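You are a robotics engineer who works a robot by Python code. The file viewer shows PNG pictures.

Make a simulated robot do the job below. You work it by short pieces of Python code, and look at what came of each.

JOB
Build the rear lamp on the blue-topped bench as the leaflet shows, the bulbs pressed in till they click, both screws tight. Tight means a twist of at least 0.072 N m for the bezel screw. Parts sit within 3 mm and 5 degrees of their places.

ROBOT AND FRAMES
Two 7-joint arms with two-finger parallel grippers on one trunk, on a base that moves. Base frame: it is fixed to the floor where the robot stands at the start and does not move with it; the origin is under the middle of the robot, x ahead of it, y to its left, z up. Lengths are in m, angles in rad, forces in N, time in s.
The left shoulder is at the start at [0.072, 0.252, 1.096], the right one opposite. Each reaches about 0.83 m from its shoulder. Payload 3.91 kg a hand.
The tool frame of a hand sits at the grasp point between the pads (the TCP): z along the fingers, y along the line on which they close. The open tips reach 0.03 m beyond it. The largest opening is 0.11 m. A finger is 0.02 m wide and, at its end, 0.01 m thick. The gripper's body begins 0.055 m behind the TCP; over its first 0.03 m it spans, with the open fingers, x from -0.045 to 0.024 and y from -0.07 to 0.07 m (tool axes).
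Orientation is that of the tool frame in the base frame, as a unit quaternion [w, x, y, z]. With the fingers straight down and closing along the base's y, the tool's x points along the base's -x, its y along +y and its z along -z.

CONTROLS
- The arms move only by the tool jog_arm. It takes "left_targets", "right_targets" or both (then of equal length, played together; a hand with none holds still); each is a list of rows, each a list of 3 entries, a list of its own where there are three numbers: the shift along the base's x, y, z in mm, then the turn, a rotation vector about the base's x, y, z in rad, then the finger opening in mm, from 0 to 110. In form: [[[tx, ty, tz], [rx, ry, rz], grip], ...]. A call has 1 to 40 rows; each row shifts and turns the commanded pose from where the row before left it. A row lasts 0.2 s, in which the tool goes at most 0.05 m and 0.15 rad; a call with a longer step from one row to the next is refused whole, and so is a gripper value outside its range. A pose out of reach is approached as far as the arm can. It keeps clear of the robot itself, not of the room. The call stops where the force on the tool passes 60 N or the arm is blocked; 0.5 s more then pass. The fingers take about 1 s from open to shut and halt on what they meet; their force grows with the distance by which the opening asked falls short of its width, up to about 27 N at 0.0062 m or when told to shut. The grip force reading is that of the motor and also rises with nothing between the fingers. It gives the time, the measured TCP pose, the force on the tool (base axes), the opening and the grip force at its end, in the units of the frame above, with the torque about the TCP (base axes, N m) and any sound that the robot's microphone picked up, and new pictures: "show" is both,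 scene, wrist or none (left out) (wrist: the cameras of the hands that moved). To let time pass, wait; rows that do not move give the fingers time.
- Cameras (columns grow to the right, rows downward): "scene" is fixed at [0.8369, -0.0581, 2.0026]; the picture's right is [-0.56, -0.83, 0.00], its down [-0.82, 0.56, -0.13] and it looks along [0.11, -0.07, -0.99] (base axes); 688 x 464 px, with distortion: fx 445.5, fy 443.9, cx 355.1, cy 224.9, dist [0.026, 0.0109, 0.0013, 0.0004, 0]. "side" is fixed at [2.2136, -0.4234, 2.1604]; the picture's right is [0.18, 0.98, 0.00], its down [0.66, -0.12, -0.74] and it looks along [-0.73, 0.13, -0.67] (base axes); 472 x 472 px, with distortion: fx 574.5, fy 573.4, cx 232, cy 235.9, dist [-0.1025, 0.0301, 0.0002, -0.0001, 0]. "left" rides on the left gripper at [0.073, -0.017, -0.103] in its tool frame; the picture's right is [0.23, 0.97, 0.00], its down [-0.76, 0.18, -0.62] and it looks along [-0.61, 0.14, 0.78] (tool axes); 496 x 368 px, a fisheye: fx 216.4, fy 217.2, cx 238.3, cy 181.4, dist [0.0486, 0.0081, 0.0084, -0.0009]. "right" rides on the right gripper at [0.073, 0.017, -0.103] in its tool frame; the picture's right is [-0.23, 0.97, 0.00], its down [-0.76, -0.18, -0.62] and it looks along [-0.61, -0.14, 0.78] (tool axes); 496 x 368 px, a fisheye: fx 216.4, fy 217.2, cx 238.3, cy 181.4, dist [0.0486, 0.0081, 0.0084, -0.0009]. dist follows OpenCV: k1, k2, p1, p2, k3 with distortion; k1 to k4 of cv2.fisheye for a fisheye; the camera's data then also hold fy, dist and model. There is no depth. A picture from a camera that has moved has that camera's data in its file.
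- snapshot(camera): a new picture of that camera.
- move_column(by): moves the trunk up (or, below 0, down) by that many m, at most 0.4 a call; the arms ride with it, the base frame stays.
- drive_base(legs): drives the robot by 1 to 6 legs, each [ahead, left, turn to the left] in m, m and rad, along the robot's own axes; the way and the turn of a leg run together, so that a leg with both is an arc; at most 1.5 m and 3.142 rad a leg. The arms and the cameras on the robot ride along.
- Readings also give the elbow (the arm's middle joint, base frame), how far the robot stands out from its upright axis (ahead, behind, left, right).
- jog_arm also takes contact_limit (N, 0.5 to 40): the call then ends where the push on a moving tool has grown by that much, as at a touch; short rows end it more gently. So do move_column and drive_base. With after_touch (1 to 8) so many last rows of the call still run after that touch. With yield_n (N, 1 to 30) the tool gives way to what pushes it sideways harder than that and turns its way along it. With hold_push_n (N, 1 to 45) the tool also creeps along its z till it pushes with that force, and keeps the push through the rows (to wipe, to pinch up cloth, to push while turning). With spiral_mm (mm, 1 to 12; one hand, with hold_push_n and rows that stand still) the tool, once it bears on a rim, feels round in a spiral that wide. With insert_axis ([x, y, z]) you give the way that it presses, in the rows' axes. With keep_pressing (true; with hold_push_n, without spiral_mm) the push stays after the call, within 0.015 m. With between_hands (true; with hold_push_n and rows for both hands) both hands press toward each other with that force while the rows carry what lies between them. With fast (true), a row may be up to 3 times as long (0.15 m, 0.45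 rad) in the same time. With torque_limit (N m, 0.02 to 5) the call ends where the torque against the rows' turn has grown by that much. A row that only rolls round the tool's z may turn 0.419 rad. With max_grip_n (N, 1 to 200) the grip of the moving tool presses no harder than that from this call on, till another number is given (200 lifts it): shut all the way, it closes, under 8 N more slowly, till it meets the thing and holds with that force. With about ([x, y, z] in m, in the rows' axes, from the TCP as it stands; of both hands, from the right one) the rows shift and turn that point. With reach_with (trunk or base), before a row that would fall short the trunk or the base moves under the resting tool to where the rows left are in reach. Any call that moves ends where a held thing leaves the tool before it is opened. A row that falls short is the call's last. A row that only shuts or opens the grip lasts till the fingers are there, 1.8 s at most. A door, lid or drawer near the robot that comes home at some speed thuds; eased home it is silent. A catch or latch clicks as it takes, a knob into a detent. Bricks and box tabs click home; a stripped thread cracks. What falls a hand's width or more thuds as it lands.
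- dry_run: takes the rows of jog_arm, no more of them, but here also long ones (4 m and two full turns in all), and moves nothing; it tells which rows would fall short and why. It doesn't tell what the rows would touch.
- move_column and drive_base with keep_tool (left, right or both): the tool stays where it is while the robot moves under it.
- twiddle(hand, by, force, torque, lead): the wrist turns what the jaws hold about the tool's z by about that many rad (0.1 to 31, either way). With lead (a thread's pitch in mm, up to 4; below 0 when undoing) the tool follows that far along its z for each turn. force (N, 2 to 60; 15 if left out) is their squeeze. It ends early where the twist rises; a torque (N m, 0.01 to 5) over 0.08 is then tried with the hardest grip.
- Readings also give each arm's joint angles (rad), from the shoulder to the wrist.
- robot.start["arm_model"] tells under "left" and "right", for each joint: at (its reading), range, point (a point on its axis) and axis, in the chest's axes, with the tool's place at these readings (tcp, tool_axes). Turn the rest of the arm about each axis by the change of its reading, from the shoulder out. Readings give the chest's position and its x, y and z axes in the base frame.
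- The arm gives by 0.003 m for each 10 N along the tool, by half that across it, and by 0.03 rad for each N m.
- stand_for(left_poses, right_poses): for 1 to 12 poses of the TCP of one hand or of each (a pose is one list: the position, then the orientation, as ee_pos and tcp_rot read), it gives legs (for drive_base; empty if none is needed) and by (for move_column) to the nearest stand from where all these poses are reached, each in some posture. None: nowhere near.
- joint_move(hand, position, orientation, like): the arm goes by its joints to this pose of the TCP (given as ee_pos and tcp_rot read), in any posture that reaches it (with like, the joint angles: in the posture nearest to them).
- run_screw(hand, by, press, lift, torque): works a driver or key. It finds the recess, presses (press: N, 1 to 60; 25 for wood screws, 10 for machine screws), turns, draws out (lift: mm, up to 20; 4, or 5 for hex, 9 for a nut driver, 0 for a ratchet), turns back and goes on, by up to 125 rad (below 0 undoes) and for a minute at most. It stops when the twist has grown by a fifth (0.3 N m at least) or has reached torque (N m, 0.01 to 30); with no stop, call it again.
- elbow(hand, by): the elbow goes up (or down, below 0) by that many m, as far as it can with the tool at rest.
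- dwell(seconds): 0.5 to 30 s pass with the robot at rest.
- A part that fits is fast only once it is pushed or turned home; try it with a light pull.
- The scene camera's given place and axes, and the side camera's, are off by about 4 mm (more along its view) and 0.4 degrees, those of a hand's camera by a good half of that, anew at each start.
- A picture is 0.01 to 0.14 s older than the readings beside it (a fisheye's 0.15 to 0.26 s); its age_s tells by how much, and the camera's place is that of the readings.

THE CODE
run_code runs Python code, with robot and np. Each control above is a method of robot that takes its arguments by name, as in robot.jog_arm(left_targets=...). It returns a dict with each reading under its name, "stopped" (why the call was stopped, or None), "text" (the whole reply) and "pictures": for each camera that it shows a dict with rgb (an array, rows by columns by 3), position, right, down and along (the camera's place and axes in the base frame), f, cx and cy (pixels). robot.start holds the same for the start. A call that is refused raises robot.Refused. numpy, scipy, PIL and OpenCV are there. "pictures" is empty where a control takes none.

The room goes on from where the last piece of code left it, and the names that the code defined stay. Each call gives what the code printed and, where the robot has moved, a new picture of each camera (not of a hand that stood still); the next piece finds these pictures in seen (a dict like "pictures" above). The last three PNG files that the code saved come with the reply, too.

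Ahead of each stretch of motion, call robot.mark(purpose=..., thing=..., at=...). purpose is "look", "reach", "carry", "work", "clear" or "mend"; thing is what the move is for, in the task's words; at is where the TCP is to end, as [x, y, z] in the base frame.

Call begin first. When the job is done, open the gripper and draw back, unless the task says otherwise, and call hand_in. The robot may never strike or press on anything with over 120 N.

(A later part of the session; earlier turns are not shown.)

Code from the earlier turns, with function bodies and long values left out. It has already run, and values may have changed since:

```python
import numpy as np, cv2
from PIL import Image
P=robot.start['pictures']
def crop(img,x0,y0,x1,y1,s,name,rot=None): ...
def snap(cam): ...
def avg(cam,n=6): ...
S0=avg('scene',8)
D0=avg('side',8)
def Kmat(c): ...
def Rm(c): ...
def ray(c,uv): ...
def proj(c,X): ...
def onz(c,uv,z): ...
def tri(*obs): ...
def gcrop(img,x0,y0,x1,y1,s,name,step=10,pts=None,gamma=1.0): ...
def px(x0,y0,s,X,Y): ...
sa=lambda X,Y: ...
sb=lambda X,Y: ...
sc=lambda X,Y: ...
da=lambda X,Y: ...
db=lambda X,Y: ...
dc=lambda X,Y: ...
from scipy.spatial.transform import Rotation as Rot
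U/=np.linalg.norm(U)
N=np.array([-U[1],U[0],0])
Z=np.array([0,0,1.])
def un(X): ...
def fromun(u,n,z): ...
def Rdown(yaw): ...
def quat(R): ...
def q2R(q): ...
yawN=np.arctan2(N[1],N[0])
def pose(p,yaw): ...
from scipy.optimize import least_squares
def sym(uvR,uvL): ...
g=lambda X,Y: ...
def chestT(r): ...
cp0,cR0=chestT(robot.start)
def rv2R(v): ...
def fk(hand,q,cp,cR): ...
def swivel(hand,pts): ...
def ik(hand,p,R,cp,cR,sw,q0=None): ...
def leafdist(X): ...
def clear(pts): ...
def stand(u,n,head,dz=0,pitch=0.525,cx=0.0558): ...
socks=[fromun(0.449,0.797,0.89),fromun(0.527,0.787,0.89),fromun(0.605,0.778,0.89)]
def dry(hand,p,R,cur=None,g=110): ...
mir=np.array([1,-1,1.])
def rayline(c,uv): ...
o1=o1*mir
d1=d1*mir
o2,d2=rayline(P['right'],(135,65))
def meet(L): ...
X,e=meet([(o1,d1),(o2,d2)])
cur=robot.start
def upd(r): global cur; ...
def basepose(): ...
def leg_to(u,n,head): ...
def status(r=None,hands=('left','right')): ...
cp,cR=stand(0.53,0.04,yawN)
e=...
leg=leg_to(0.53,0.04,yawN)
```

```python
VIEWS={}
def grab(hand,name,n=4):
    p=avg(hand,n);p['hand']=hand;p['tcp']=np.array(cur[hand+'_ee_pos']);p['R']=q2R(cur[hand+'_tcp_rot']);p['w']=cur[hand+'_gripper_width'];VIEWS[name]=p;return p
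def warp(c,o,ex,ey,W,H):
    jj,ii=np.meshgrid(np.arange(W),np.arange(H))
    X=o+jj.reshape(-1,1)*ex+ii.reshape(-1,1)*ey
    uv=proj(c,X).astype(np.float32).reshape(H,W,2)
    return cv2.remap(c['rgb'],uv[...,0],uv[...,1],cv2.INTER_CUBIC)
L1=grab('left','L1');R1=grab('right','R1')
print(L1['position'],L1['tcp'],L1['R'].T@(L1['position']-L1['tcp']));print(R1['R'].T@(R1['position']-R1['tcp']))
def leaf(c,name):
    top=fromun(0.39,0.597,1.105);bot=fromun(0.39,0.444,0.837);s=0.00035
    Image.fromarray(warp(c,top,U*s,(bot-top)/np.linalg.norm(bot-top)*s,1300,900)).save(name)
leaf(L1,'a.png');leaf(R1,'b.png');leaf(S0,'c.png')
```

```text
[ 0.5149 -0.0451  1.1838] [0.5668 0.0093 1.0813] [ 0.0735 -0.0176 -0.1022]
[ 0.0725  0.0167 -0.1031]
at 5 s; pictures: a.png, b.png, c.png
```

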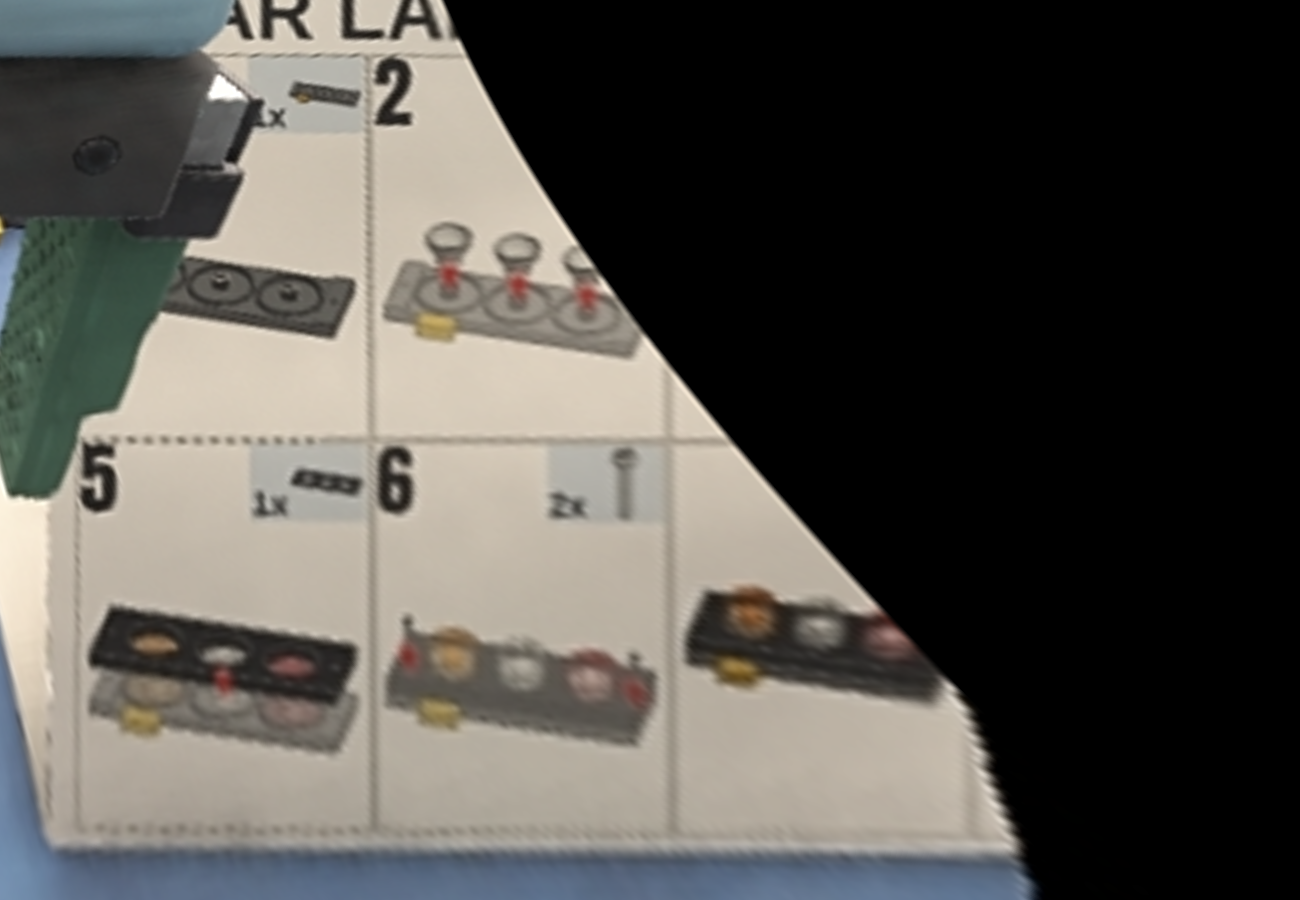

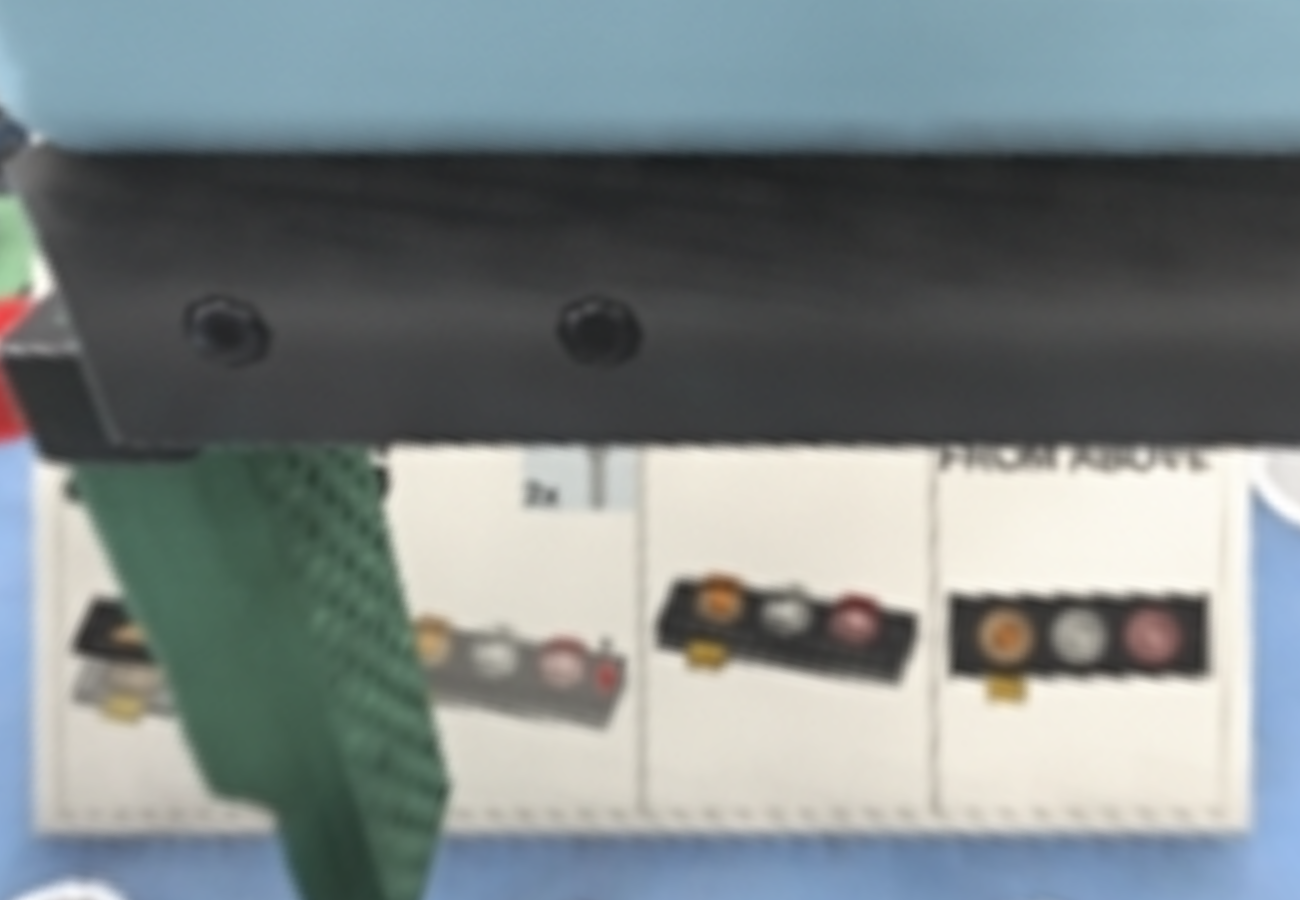

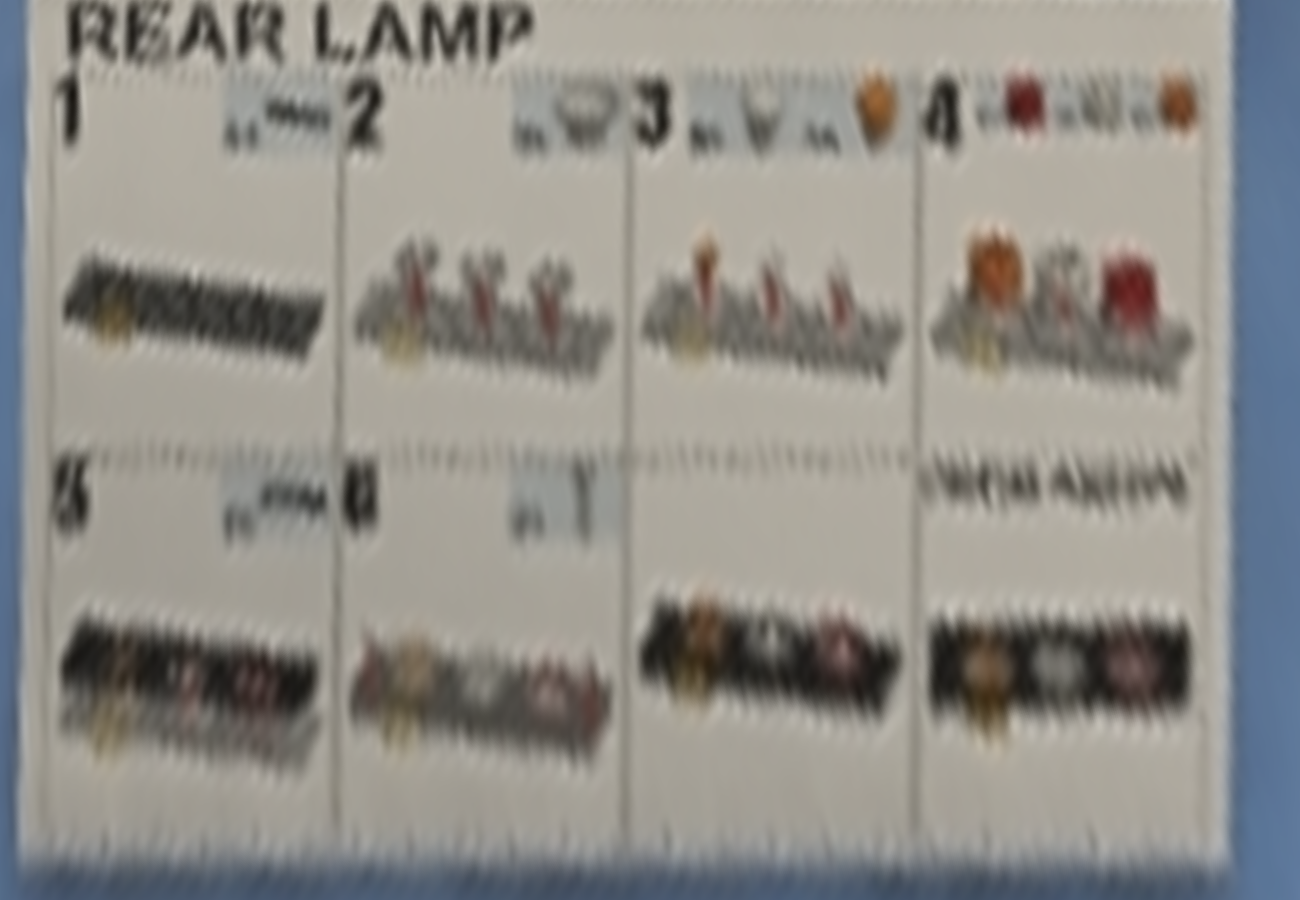

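```python
from scipy.spatial.transform import Slerp
from scipy.ndimage import gaussian_filter1d
GR={'left':110.,'right':110.}
def tcp(h): return np.array(cur[h+'_ee_pos'])
def tR(h): return q2R(cur[h+'_tcp_rot'])
def mkpath(h,way,R=None,rnd=0.025,rspan=(0,1)):
    pts=np.array([tcp(h)]+[np.array(w,float) for w in way])
    seg=np.linalg.norm(np.diff(pts,axis=0),axis=1);s=np.r_[0,np.cumsum(seg)];L=max(s[-1],1e-9)
    t=np.linspace(0,L,400);X=np.c_[[np.interp(t,s,pts[:,i]) for i in range(3)]].T
    if len(way)>1 and rnd>0:
        sg=min(rnd/L*400,60);n=int(4*sg)+1
        Xp=np.r_[2*X[0]-X[n:0:-1],X,2*X[-1]-X[-2:-n-2:-1]];X=gaussian_filter1d(Xp,sg,axis=0)[n:-n]
    rv=np.zeros(3) if R is None else Rot.from_matrix(R@tR(h).T).as_rotvec()
    return dict(X=X,L=L,rv=rv,rspan=rspan)
def prof(n,ramp=2):
    v=np.array([min(1,(i+1)/(ramp+1),(n-i)/(ramp+1)) for i in range(n)]);return np.r_[0,np.cumsum(v)]/v.sum()
def mkrows(paths,grips,step=0.044,rstep=0.13,gspan=(0,0.8)):
    for n in range(1,41):
        f=prof(n);ok=True;out={}
        for h,p in paths.items():
            X=np.c_[[np.interp(f,np.linspace(0,1,400),p['X'][:,i]) for i in range(3)]].T;d=np.diff(X,axis=0)
            a,b=p['rspan'];fr=np.diff(np.clip((f-a)/(b-a),0,1))
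            if np.linalg.norm(d,axis=1).max()>step or fr.max()*np.linalg.norm(p['rv'])>rstep: ok=False;break
            g1=grips.get(h);g1=GR[h] if g1 is None else g1
            gg=GR[h]+(g1-GR[h])*np.clip((f[1:]-gspan[0])/(gspan[1]-gspan[0]),0,1)
            out[h+'_targets']=[[(d[i]*1000).tolist(),(p['rv']*fr[i]).tolist(),float(gg[i])] for i in range(n)]
        if ok: return out
    raise Exception('too long')
def go(step=0.044,dry=False,gspan=(0,0.8),kw={},**hands):
    paths={h:mkpath(h,v['way'],v.get('R'),v.get('rnd',0.025),v.get('rspan',(0,1))) for h,v in hands.items()}
    rows=mkrows(paths,{h:v.get('g') for h,v in hands.items()},step,gspan=gspan)
    if dry: print(len(list(rows.values())[0]),'rows:',robot.dry_run(**rows)['text']);return
    upd(robot.jog_arm(**rows,**kw))
    for h in hands: GR[h]=rows[h+'_targets'][-1][2]
    status(hands=tuple(hands))
RN=Rdown(yawN)
A=dict(left=dict(way=[fromun(0.437,0.383,0.97)],R=RN,g=76),right=dict(way=[fromun(0.735,0.375,0.97)],R=RN,g=76))
go(dry=True,**A)
print(dry('right',fromun(0.735,0.375,0.885),RN,cur))
robot.mark(purpose='reach',thing='reflectors',at=fromun(0.437,0.385,0.97).tolist())
go(**A)
L2=grab('left','L2');R2=grab('right','R2')
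```

```text
7 rows: right hand would fall short: row 3, 4, 5, 6, 7 (row 3: the arm would meet the robot's body; short by 0.01 m and 0.0 rad; another posture of the arm reaches the last pose; with reach_with the robot looks for a place from which the rows are in reach)
right hand would fall short: row 1 (row 1: the arm would meet the robot's body; short by 0.207 m and 0.0 rad; another posture of the arm reaches the last pose; with reach_with the robot looks for a place from which the rows are in reach)
t 6.3 stopped None base [0.5325 0.0371] hd -0.009 chest z 1.1033
left tcp [0.3576 0.4384 1.0361] rv [ 0.    0.   -0.01] F [-0.2, 0.2, -0.5] w 0.0931 g 0.1 sw 0.04 clr 0.143 q [ 2.43  0.81 -1.51  2.15  1.93 -1.7   1.37]
right tcp [0.6938 0.3295 1.071 ] rv [-0.003 -0.003 -0.01 ] F [-0.6, -0.9, 0.8] w 0.093 g 0.0 sw -0.20 clr 0.191 q [ 2.24  0.67 -1.02  2.39 -1.01  1.9  -1.3 ]
  > right hand out of reach, approached as far as the arm can: row 3 (row 3: the arm would meet the robot's body; short by 0.01 m and 0.0 rad)
  > left joints allow a turn about the tool's z of: [4.363, -1.745]
  > right joints allow a turn about the tool's z of: [4.538, -1.745]
at 6 s; pictures: scene, right, left, side
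```

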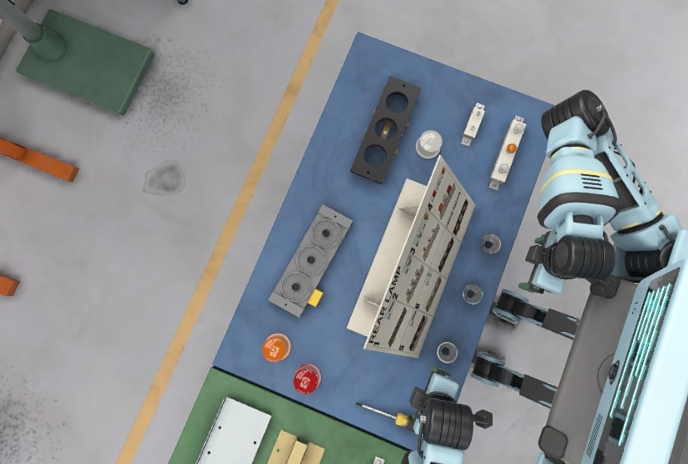

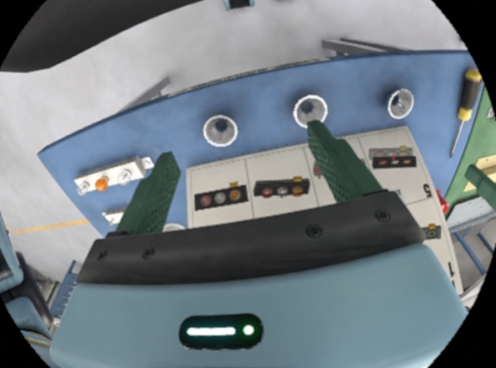

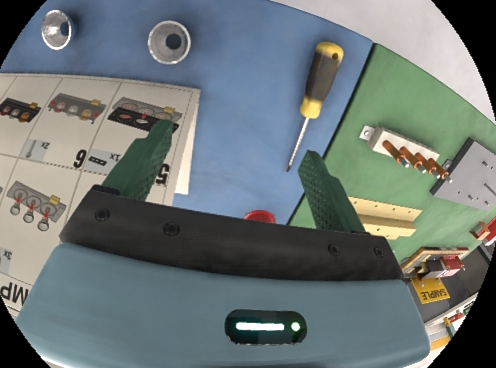

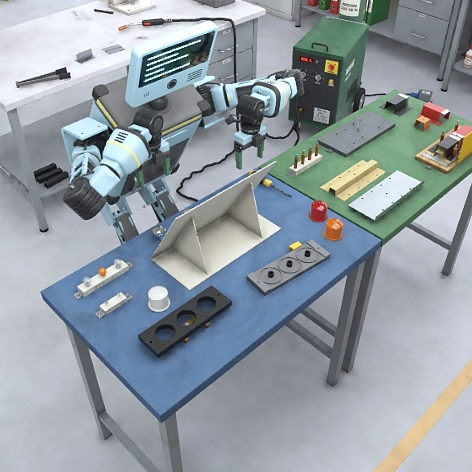

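```python
def go(step=0.044,dry=False,gspan=(0,0.8),kw={},check=True,**hands):
    paths={h:mkpath(h,v['way'],v.get('R'),v.get('rnd',0.025),v.get('rspan',(0,1))) for h,v in hands.items()}
    rows=mkrows(paths,{h:v.get('g') for h,v in hands.items()},step,gspan=gspan)
    if dry or check:
        t=robot.dry_run(**rows)['text']
        if dry: print(len(list(rows.values())[0]),'rows:',t);return
        if t!='every row is in reach': raise Exception('dry: '+t)
    upd(robot.jog_arm(**rows,**kw))
    for h in hands: GR[h]=rows[h+'_targets'][-1][2]
    status(hands=tuple(hands))
RY=lambda deg: Rdown(yawN+np.radians(deg))
for yaw in [0,-45,-90]:
    print(yaw)
    go(dry=True,right=dict(way=[fromun(0.735,0.375,1.04),fromun(0.735,0.375,0.97),fromun(0.735,0.375,0.885)],R=RY(yaw),g=76,rspan=(0,0.6)))
    go(dry=True,left=dict(way=[fromun(0.437,0.383,0.97),fromun(0.437,0.383,0.885)],R=RY(-yaw),g=76,rspan=(0,0.6)))
```

```text
0
8 rows: right hand would fall short: row 1, 2, 3, 4, 5, 6, 7, 8 (row 1: the arm would meet the robot's body; short by 0.006 m and 0.0 rad; another posture of the arm reaches the last pose; with reach_with the robot looks for a place from which the rows are in reach)
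7 rows: every row is in reach
-45
12 rows: every row is in reach
13 rows: every row is in reach
-90
23 rows: every row is in reach
23 rows: every row is in reach
at 6 s; pictures: scene, side
```

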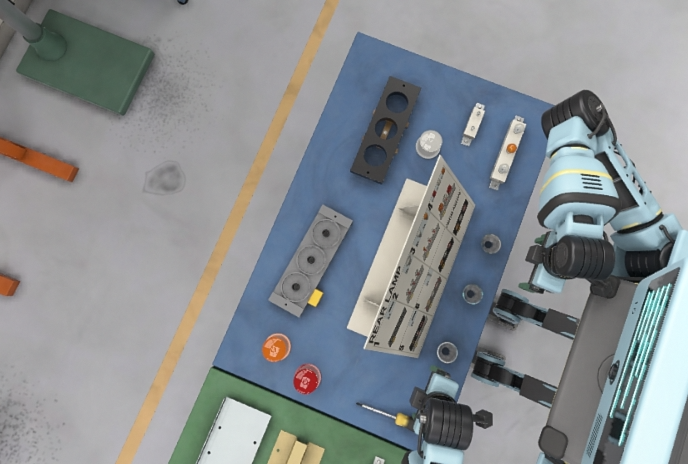

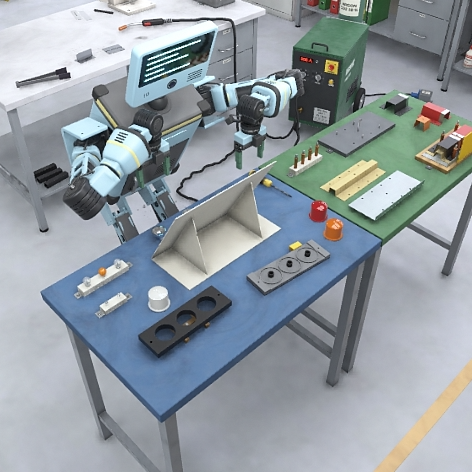

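```python
robot.mark(purpose='reach',thing='reflectors',at=fromun(0.437,0.385,0.935).tolist())
go(right=dict(way=[fromun(0.735,0.375,1.02),fromun(0.735,0.375,0.935)],R=RY(-45),g=76,rspan=(0,0.8)),
   left=dict(way=[fromun(0.437,0.385,0.99),fromun(0.437,0.385,0.935)],R=RY(45),g=76,rspan=(0,0.8)))
L3=grab('left','L3');R3=grab('right','R3')
gcrop(L3['rgb'],100,30,400,260,4,'a.png',step=20)
gcrop(R3['rgb'],100,30,400,260,4,'b.png',step=20)
```

```text
Traceback (most recent call last):
  File "code15", line 3, in <module>
    go(right=dict(way=[fromun(0.735,0.375,1.02),fromun(0.735,0.375,0.935)],R=RY(-45),g=76,rspan=(0,0.8)),
    ~~^^^^^^^^^^^^^^^^^^^^^^^^^^^^^^^^^^^^^^^^^^^^^^^^^^^^^^^^^^^^^^^^^^^^^^^^^^^^^^^^^^^^^^^^^^^^^^^^^^^
  File "code14", line 8, in go
    if t!='every row is in reach': raise Exception('dry: '+t)
                                   ^^^^^^^^^^^^^^^^^^^^^^^^^^
Exception: dry: right hand would fall short: row 1, 2, 3, 4, 5, 6, 7, 8, 9, 10 (row 1: the arm would meet the robot's body; short by 0.005 m and 0.035 rad; another posture of the arm reaches the last pose; with reach_with the robot looks for a place from which the rows are in reach)
at 6 s; pictures: scene, side
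```

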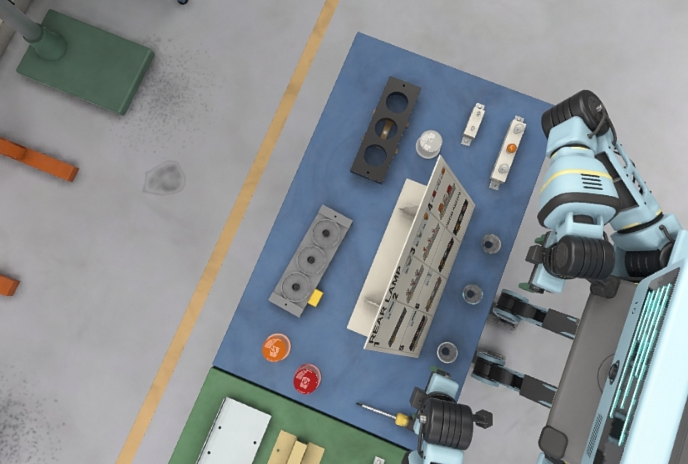

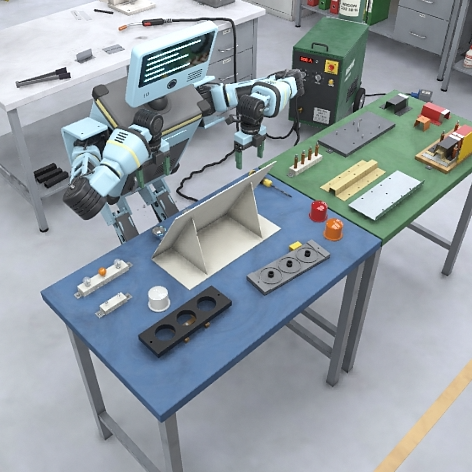

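```python
go(right=dict(way=[fromun(0.73,0.38,1.05),fromun(0.735,0.375,0.935)],R=RY(-45),g=76,rspan=(0,0.8)),
   left=dict(way=[fromun(0.437,0.385,0.99),fromun(0.437,0.385,0.935)],R=RY(45),g=76,rspan=(0,0.8)))
L3=grab('left','L3');R3=grab('right','R3')
gcrop(L3['rgb'],100,30,400,260,4,'a.png',step=20)
gcrop(R3['rgb'],100,30,400,260,4,'b.png',step=20)
```

```text
t 9.3 stopped None base [0.5325 0.0371] hd -0.009 chest z 1.1114
right tcp [0.7362 0.3742 0.936 ] rv [ 0.005  0.003 -0.781] F [0.0, 0.2, 0.2] w 0.0761 g 0.0 sw -0.02 clr 0.150 q [ 2.12  0.94 -1.5   2.46 -1.49  1.62 -0.85]
left tcp [0.4377 0.3875 0.936 ] rv [ 0.003 -0.003  0.786] F [1.1, -1.0, 0.2] w 0.0758 g 0.0 sw 0.17 clr 0.139 q [ 2.32  0.57 -1.7   2.31  1.71 -1.44  2.52]
  > left joints allow a turn about the tool's z of: [5.411, -0.524]
  > right joints allow a turn about the tool's z of: [3.84, -2.094]
at 9 s; pictures: scene, right, left, side, a.png, b.png
```

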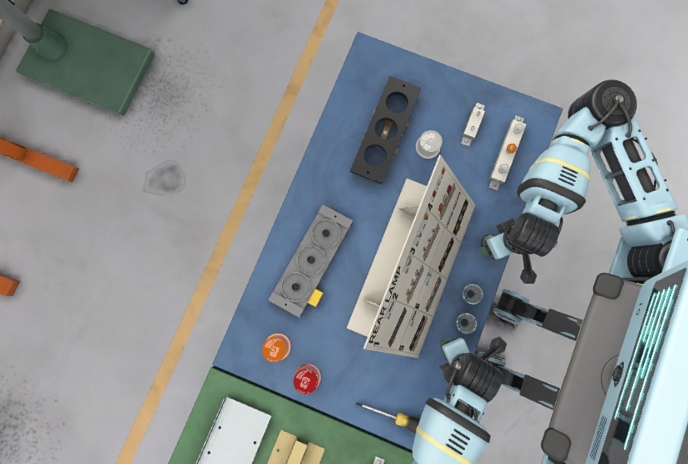

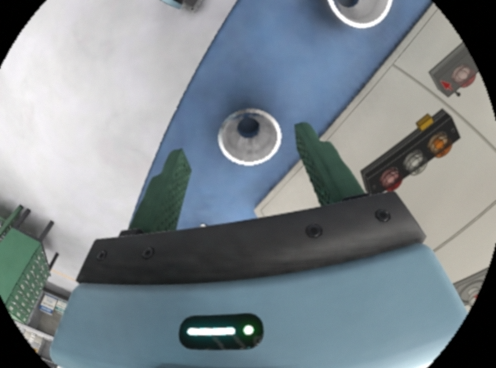

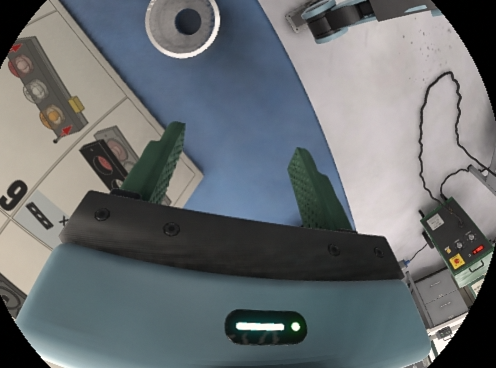

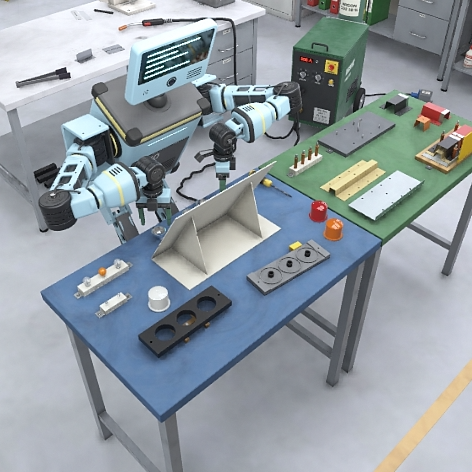

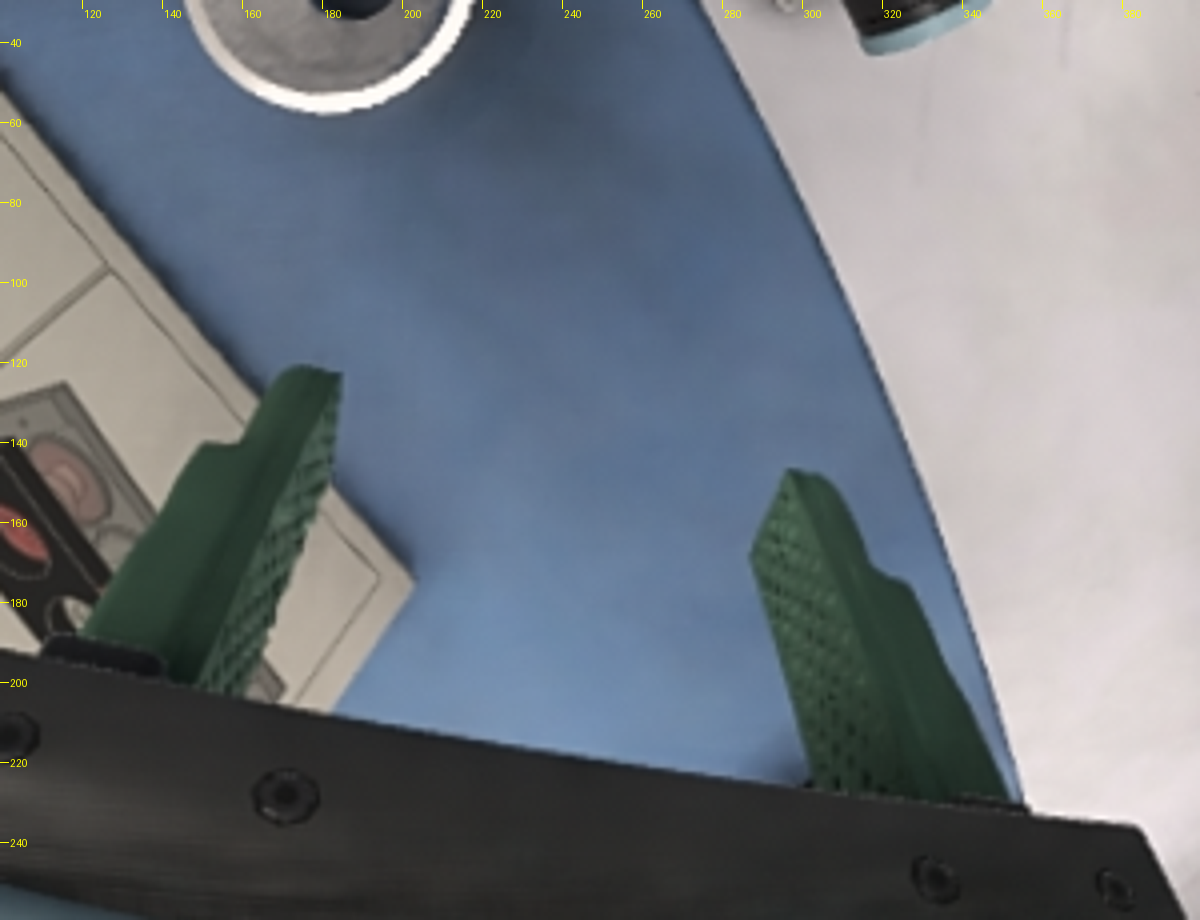

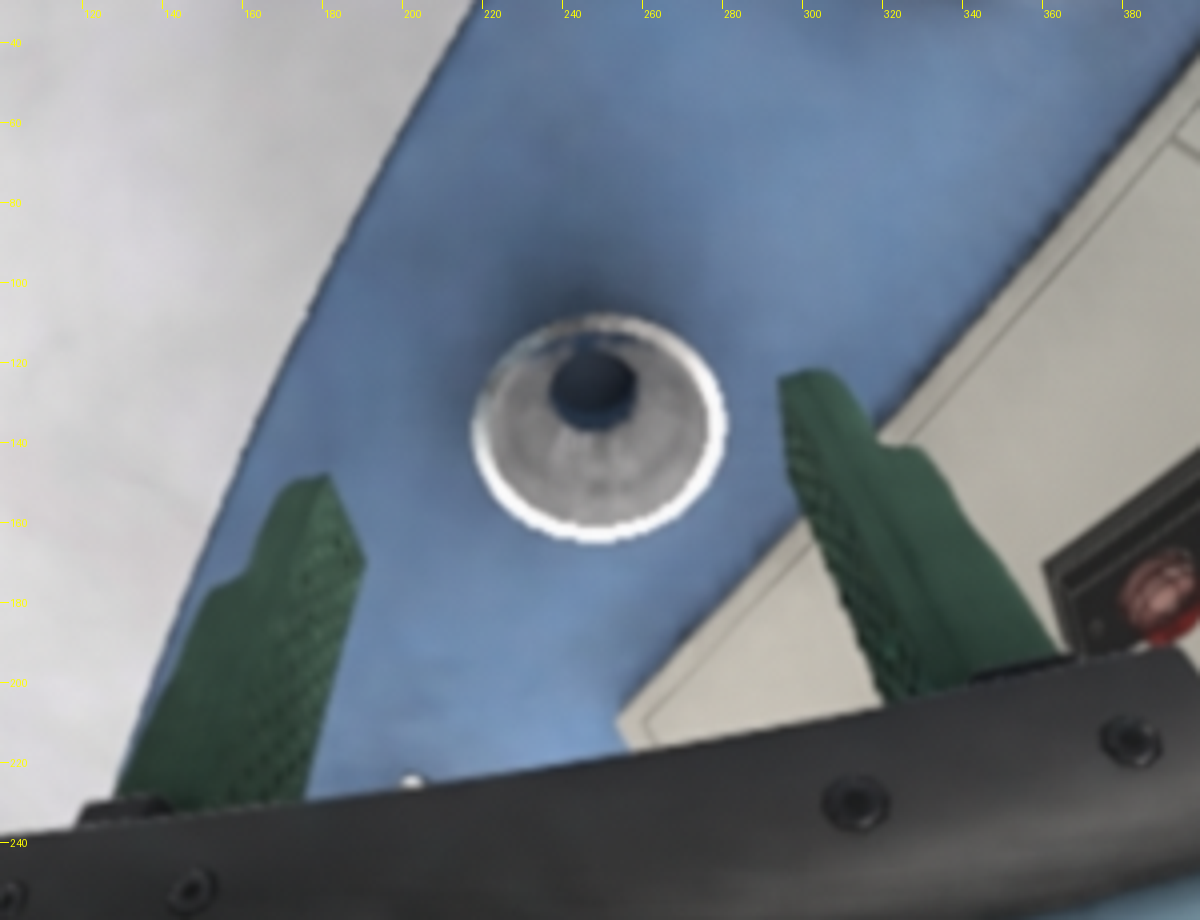

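```python
from scipy.ndimage import map_coordinates
S0['hand']='scene';D0['hand']='side';VIEWS['S0']=S0;VIEWS['D0']=D0
CAL={k:np.zeros(6) for k in ['left','right','scene','side']}
def corr(v,cal=None,dp=None):
    d=(cal or CAL)[v['hand']];d=d if dp is None else d+dp
    R=Rm(v).T;u_,_,vt=np.linalg.svd(R);R=u_@vt
    R2=R@rv2R(d[3:]);c=dict(v);c['position']=v['position']+R@d[:3];c['right'],c['down'],c['along']=R2.T
    return c
def gray(a): return a.astype(np.float32).mean(2)
ltop=fromun(0.40,0.597,1.105);lbot=fromun(0.40,0.444,0.837);lv=(lbot-ltop)/np.linalg.norm(lbot-ltop)
def lpt(X,Y): return fromun(0.39,0.597,1.105)+U*0.00035*X+lv*0.00035*Y
def patch(c,X,ex,ey,n,s): return gray(warp(c,X-ex*s*n-ey*s*n,ex*s,ey*s,2*n+1,2*n+1))
def match(ca,cb,X,ex,ey,n=30,m=22,s=0.0005):
    a=patch(ca,X,ex,ey,n,s);b=patch(cb,X,ex,ey,n+m,s)
    a=cv2.GaussianBlur(a,(0,0),1.5);b=cv2.GaussianBlur(b,(0,0),1.5)
    if a.std()<4: return None,0
    r=cv2.matchTemplate(b,a,cv2.TM_CCOEFF_NORMED);i,j=np.unravel_index(r.argmax(),r.shape)
    if min(i,j)==0 or max(i,j)==2*m: return None,0
    pj=0.5*(r[i,j-1]-r[i,j+1])/(r[i,j-1]-2*r[i,j]+r[i,j+1]);pi=0.5*(r[i-1,j]-r[i+1,j])/(r[i-1,j]-2*r[i,j]+r[i+1,j])
    return X+ex*s*(j+pj-m)+ey*s*(i+pi-m),r.max()
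def freemask(v,uv,margin=0):
    # True where the picture shows the room rather than the gripper
    if v['hand'] in('scene','side'): return 5<uv[0]<v['rgb'].shape[1]-5 and 5<uv[1]<v['rgb'].shape[0]-5
    return 8<uv[0]<488 and 8<uv[1]<360 and np.hypot(uv[0]-238,uv[1]-181)<235
LP={'5':(95,480),'6':(395,480),'2x':(595,490),'1x':(295,490),'d5a':(145,690),'d5b':(300,680),'d6a':(440,680),'d6b':(610,680),'d7a':(735,640),'d7b':(890,640),'d8a':(1035,680),'d8b':(1180,650),'fa':(1100,470),'2':(395,95),'d2a':(445,290),'d2b':(560,290),'d1':(290,290)}
PTS={}
names=['L1','L2','L3','R1','R2','R3']
for k,xy in LP.items():
    X=lpt(*xy);best={}
    for a in names:
        if not freemask(VIEWS[a],proj(VIEWS[a],X)): continue
        ob={a:proj(VIEWS[a],X)}
        for b in names:
            if b==a or not freemask(VIEWS[b],proj(VIEWS[b],X)): continue
            Y,sc_=match(VIEWS[a],VIEWS[b],X,U,lv)
            if sc_>0.9: ob[b]=proj(VIEWS[b],Y)
        if len(ob)>len(best): best=ob
    if len(best)>1: PTS['lf_'+k]=dict(X=X,obs=best)
    print(k,list(best))
gcrop(L3['rgb'],150,100,330,200,7,'a.png')
gcrop(R3['rgb'],150,100,330,200,7,'b.png')
```

```text
5 ['R2', 'L1']
6 ['L1', 'L2']
2x ['R1', 'L1', 'L2']
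1x ['L1']
d5a ['L1', 'L2', 'R1', 'R2']
d5b ['L1', 'L2', 'L3', 'R2']
d6a ['L1', 'L2', 'L3']
d6b ['R1', 'L1', 'L2', 'R2', 'R3']
d7a ['R1', 'L2', 'R2', 'R3']
d7b ['R1', 'R2']
d8a ['R1', 'R2']
d8b ['R1', 'R2']
fa ['R1']
2 ['L1']
d2a ['L1', 'L2']
d2b ['L1']
d1 ['L1']
at 9 s; pictures: a.png, b.png
```

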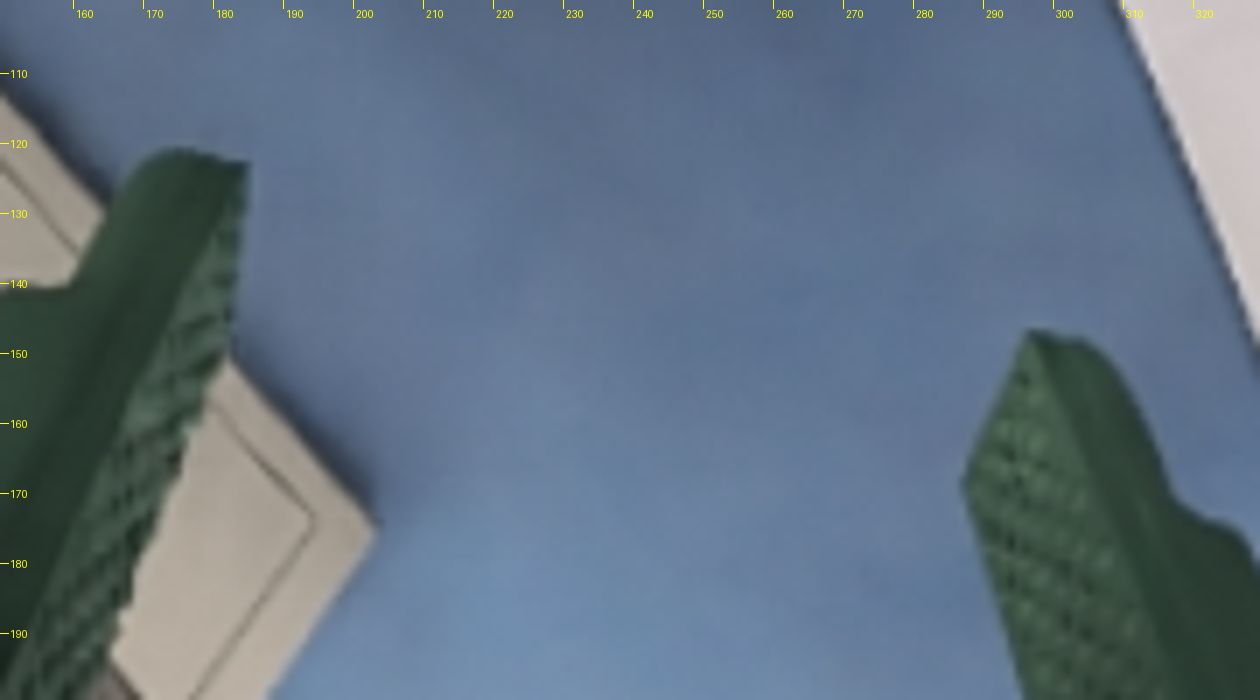

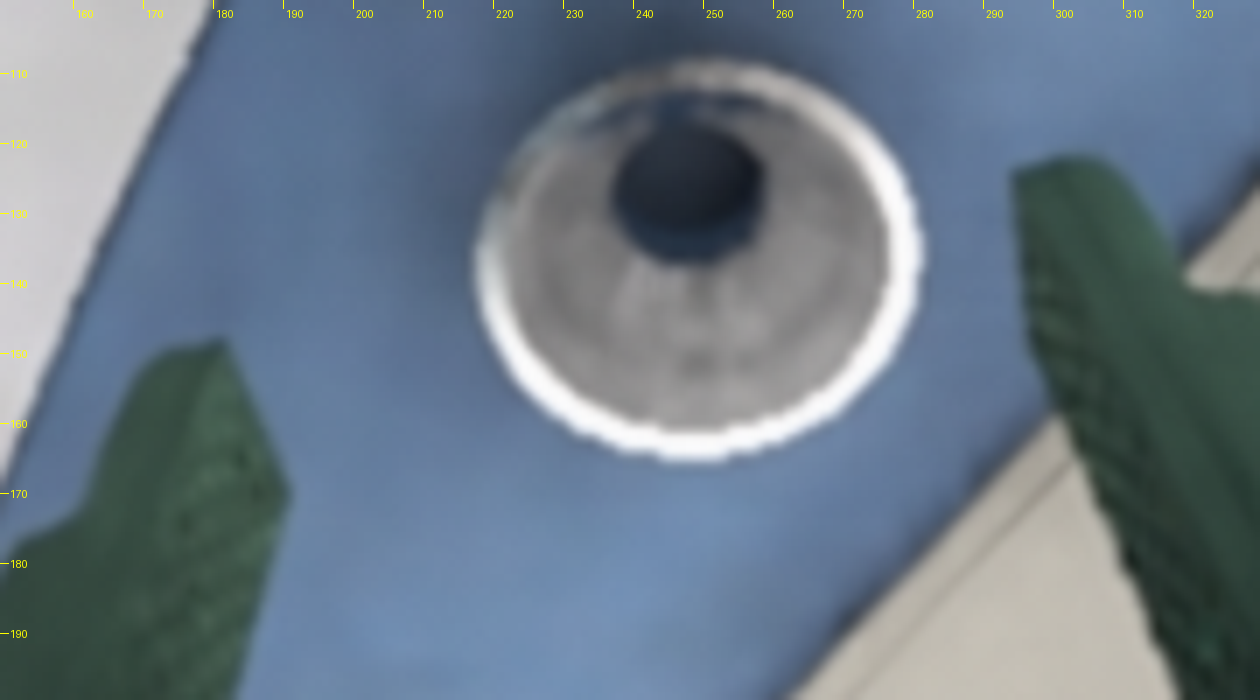

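```python
def samp(img,uv):
    return np.stack([map_coordinates(img[...,k].astype(np.float32),[uv[:,1],uv[:,0]],order=3,mode='nearest') for k in range(3)],-1)
def circ(C,r,ang,ex=None,ey=None):
    ex=U if ex is None else ex;ey=N if ey is None else ey
    return np.array(C)+r*(np.cos(ang)[:,None]*ex+np.sin(ang)[:,None]*ey)
def edges_along(c,p0,nrm,w,chan=None,sign=0,mode='max',thr=4):
    t=np.arange(-w,w+.01,.25);uv=(p0[:,None,:]+t[None,:,None]*nrm[:,None,:])
    I=samp(c['rgb'],uv.reshape(-1,2)).reshape(len(p0),len(t),3)
    G=gaussian_filter1d(I,2.0,axis=1,order=1)*4
    if chan is None: S=np.linalg.norm(G,axis=2)/np.sqrt(3)
    else:
        S=G@np.array(chan,float);S=np.abs(S) if sign==0 else S*sign
    out=[];idx=[]
    for i,s in enumerate(S):
        pk=[j for j in range(1,len(t)-1) if s[j]>=s[j-1] and s[j]>s[j+1] and s[j]>max(thr,0.45*s.max())]
        if not pk: continue
        j={'max':max(pk,key=lambda j:s[j]),'out':pk[-1],'in':pk[0]}[mode]
        d=0.5*(s[j-1]-s[j+1])/(s[j-1]-2*s[j]+s[j+1]);out.append(p0[i]+(t[j]+d*.25)*nrm[i]);idx.append(i)
    return np.array(out).reshape(-1,2),np.array(idx,int)
def cedges(c,C,r,w=3,arc=(0,360),n=48,**k):
    ang=np.radians(np.linspace(arc[0],arc[1],n,endpoint=False));p0=proj(c,circ(C,r,ang));p1=proj(c,circ(C,r,ang+.01));po=proj(c,circ(C,r*1.05,ang))
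    tg=p1-p0;nr=np.c_[tg[:,1],-tg[:,0]];nr/=np.linalg.norm(nr,axis=1)[:,None];nr*=np.sign(((po-p0)*nr).sum(1))[:,None]
    return edges_along(c,p0,nr,w,**k)[0]
def cres(c,E,C,r):
    X=np.atleast_2d(onz(c,E,C[2]));d=X-C;rho=np.linalg.norm(d,axis=1);e=d/rho[:,None]
    Q=C+r*e;tv=np.cross(Z,e);pq=np.atleast_2d(proj(c,Q));tg=np.atleast_2d(proj(c,Q+1e-4*tv))-pq;nr=np.c_[tg[:,1],-tg[:,0]];nr/=np.linalg.norm(nr,axis=1)[:,None]
    return np.abs(((E-pq)*nr).sum(1))*np.sign(rho-r)
def cfit(c,C,r,free='xyr',ws=(5,2.5,2),**k):
    C=np.array(C,float)
    for w in ws:
        E=cedges(c,C,r,w,**k)
        def unp(x):
            C2=C+np.array([x[0],x[1],x[2] if 'z' in free else 0]);return C2,r+(x[3] if 'r' in free else 0)
        s=least_squares(lambda x:np.r_[cres(c,E,*unp(x)),x*1.0],np.zeros(4),loss='cauchy',f_scale=0.4,x_scale=1e-3)
        C,r=unp(s.x)
    res=cres(c,E,C,r);ok=np.abs(res)<0.8
    return C,r,E[ok],(int(ok.sum()),len(E),round(float(res[ok].std()),2))
CIR={}
def addc(name,vn,C,r,**k):
    C,r,E,q=cfit(corr(VIEWS[vn]),C,r,**k);print(name,vn,un(C),round(r,5),q)
    CIR.setdefault(name,dict(C=C,r=r,obs={}))['obs'][vn]=E;return C,r,E
S1=avg('scene',6);S1['hand']='scene';VIEWS['S1']=S1
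zr=0.864
for nm,lst in {'rR':[('R1',(214,133)),('R2',(220,130)),('R3',(249.5,136.5)),('S0',sc(805,119))],
               'rM':[('R1',(290,116)),('R2',(310,109)),('L2',(56,30)),('S0',sc(714,371))],
               'rL0':[('L2',(169,42)),('R2',(401,103)),('S0',sc(587,662))],
               'rL':[('L3',(182,21)),('S1',(466,323.5))]}.items():
    for vn,uv in lst:
        addc(nm,vn,onz(VIEWS[vn],uv,zr),0.026,mode='out',ws=(3,2,1.5))
```

```text
rR R1 [0.7429 0.3935 0.864 ] 0.02759 (48, 48, 0.16)
rR R2 [0.7418 0.3926 0.864 ] 0.02742 (48, 48, 0.16)
rR R3 [0.7425 0.3897 0.864 ] 0.02663 (39, 48, 0.39)
rR S0 [0.7334 0.3801 0.864 ] 0.0258 (48, 48, 0.08)
rM R1 [0.5996 0.3922 0.864 ] 0.02745 (48, 48, 0.16)
rM R2 [0.5971 0.391  0.864 ] 0.02746 (42, 42, 0.14)
rM L2 [0.6179 0.3811 0.864 ] 0.02663 (48, 48, 0.21)
rM S0 [0.5964 0.3793 0.864 ] 0.02594 (48, 48, 0.08)
rL0 L2 [0.4525 0.3917 0.864 ] 0.02649 (48, 48, 0.14)
rL0 R2 [0.4315 0.4004 0.864 ] 0.02734 (48, 48, 0.17)
rL0 S0 [0.4382 0.389  0.864 ] 0.02595 (48, 48, 0.08)
rL L3 [0.5311 0.3768 0.864 ] 0.0269 (29, 38, 0.38)
rL S1 [0.5227 0.369  0.864 ] 0.02576 (48, 48, 0.11)
at 9 s; pictures: none, as the robot has not moved
```

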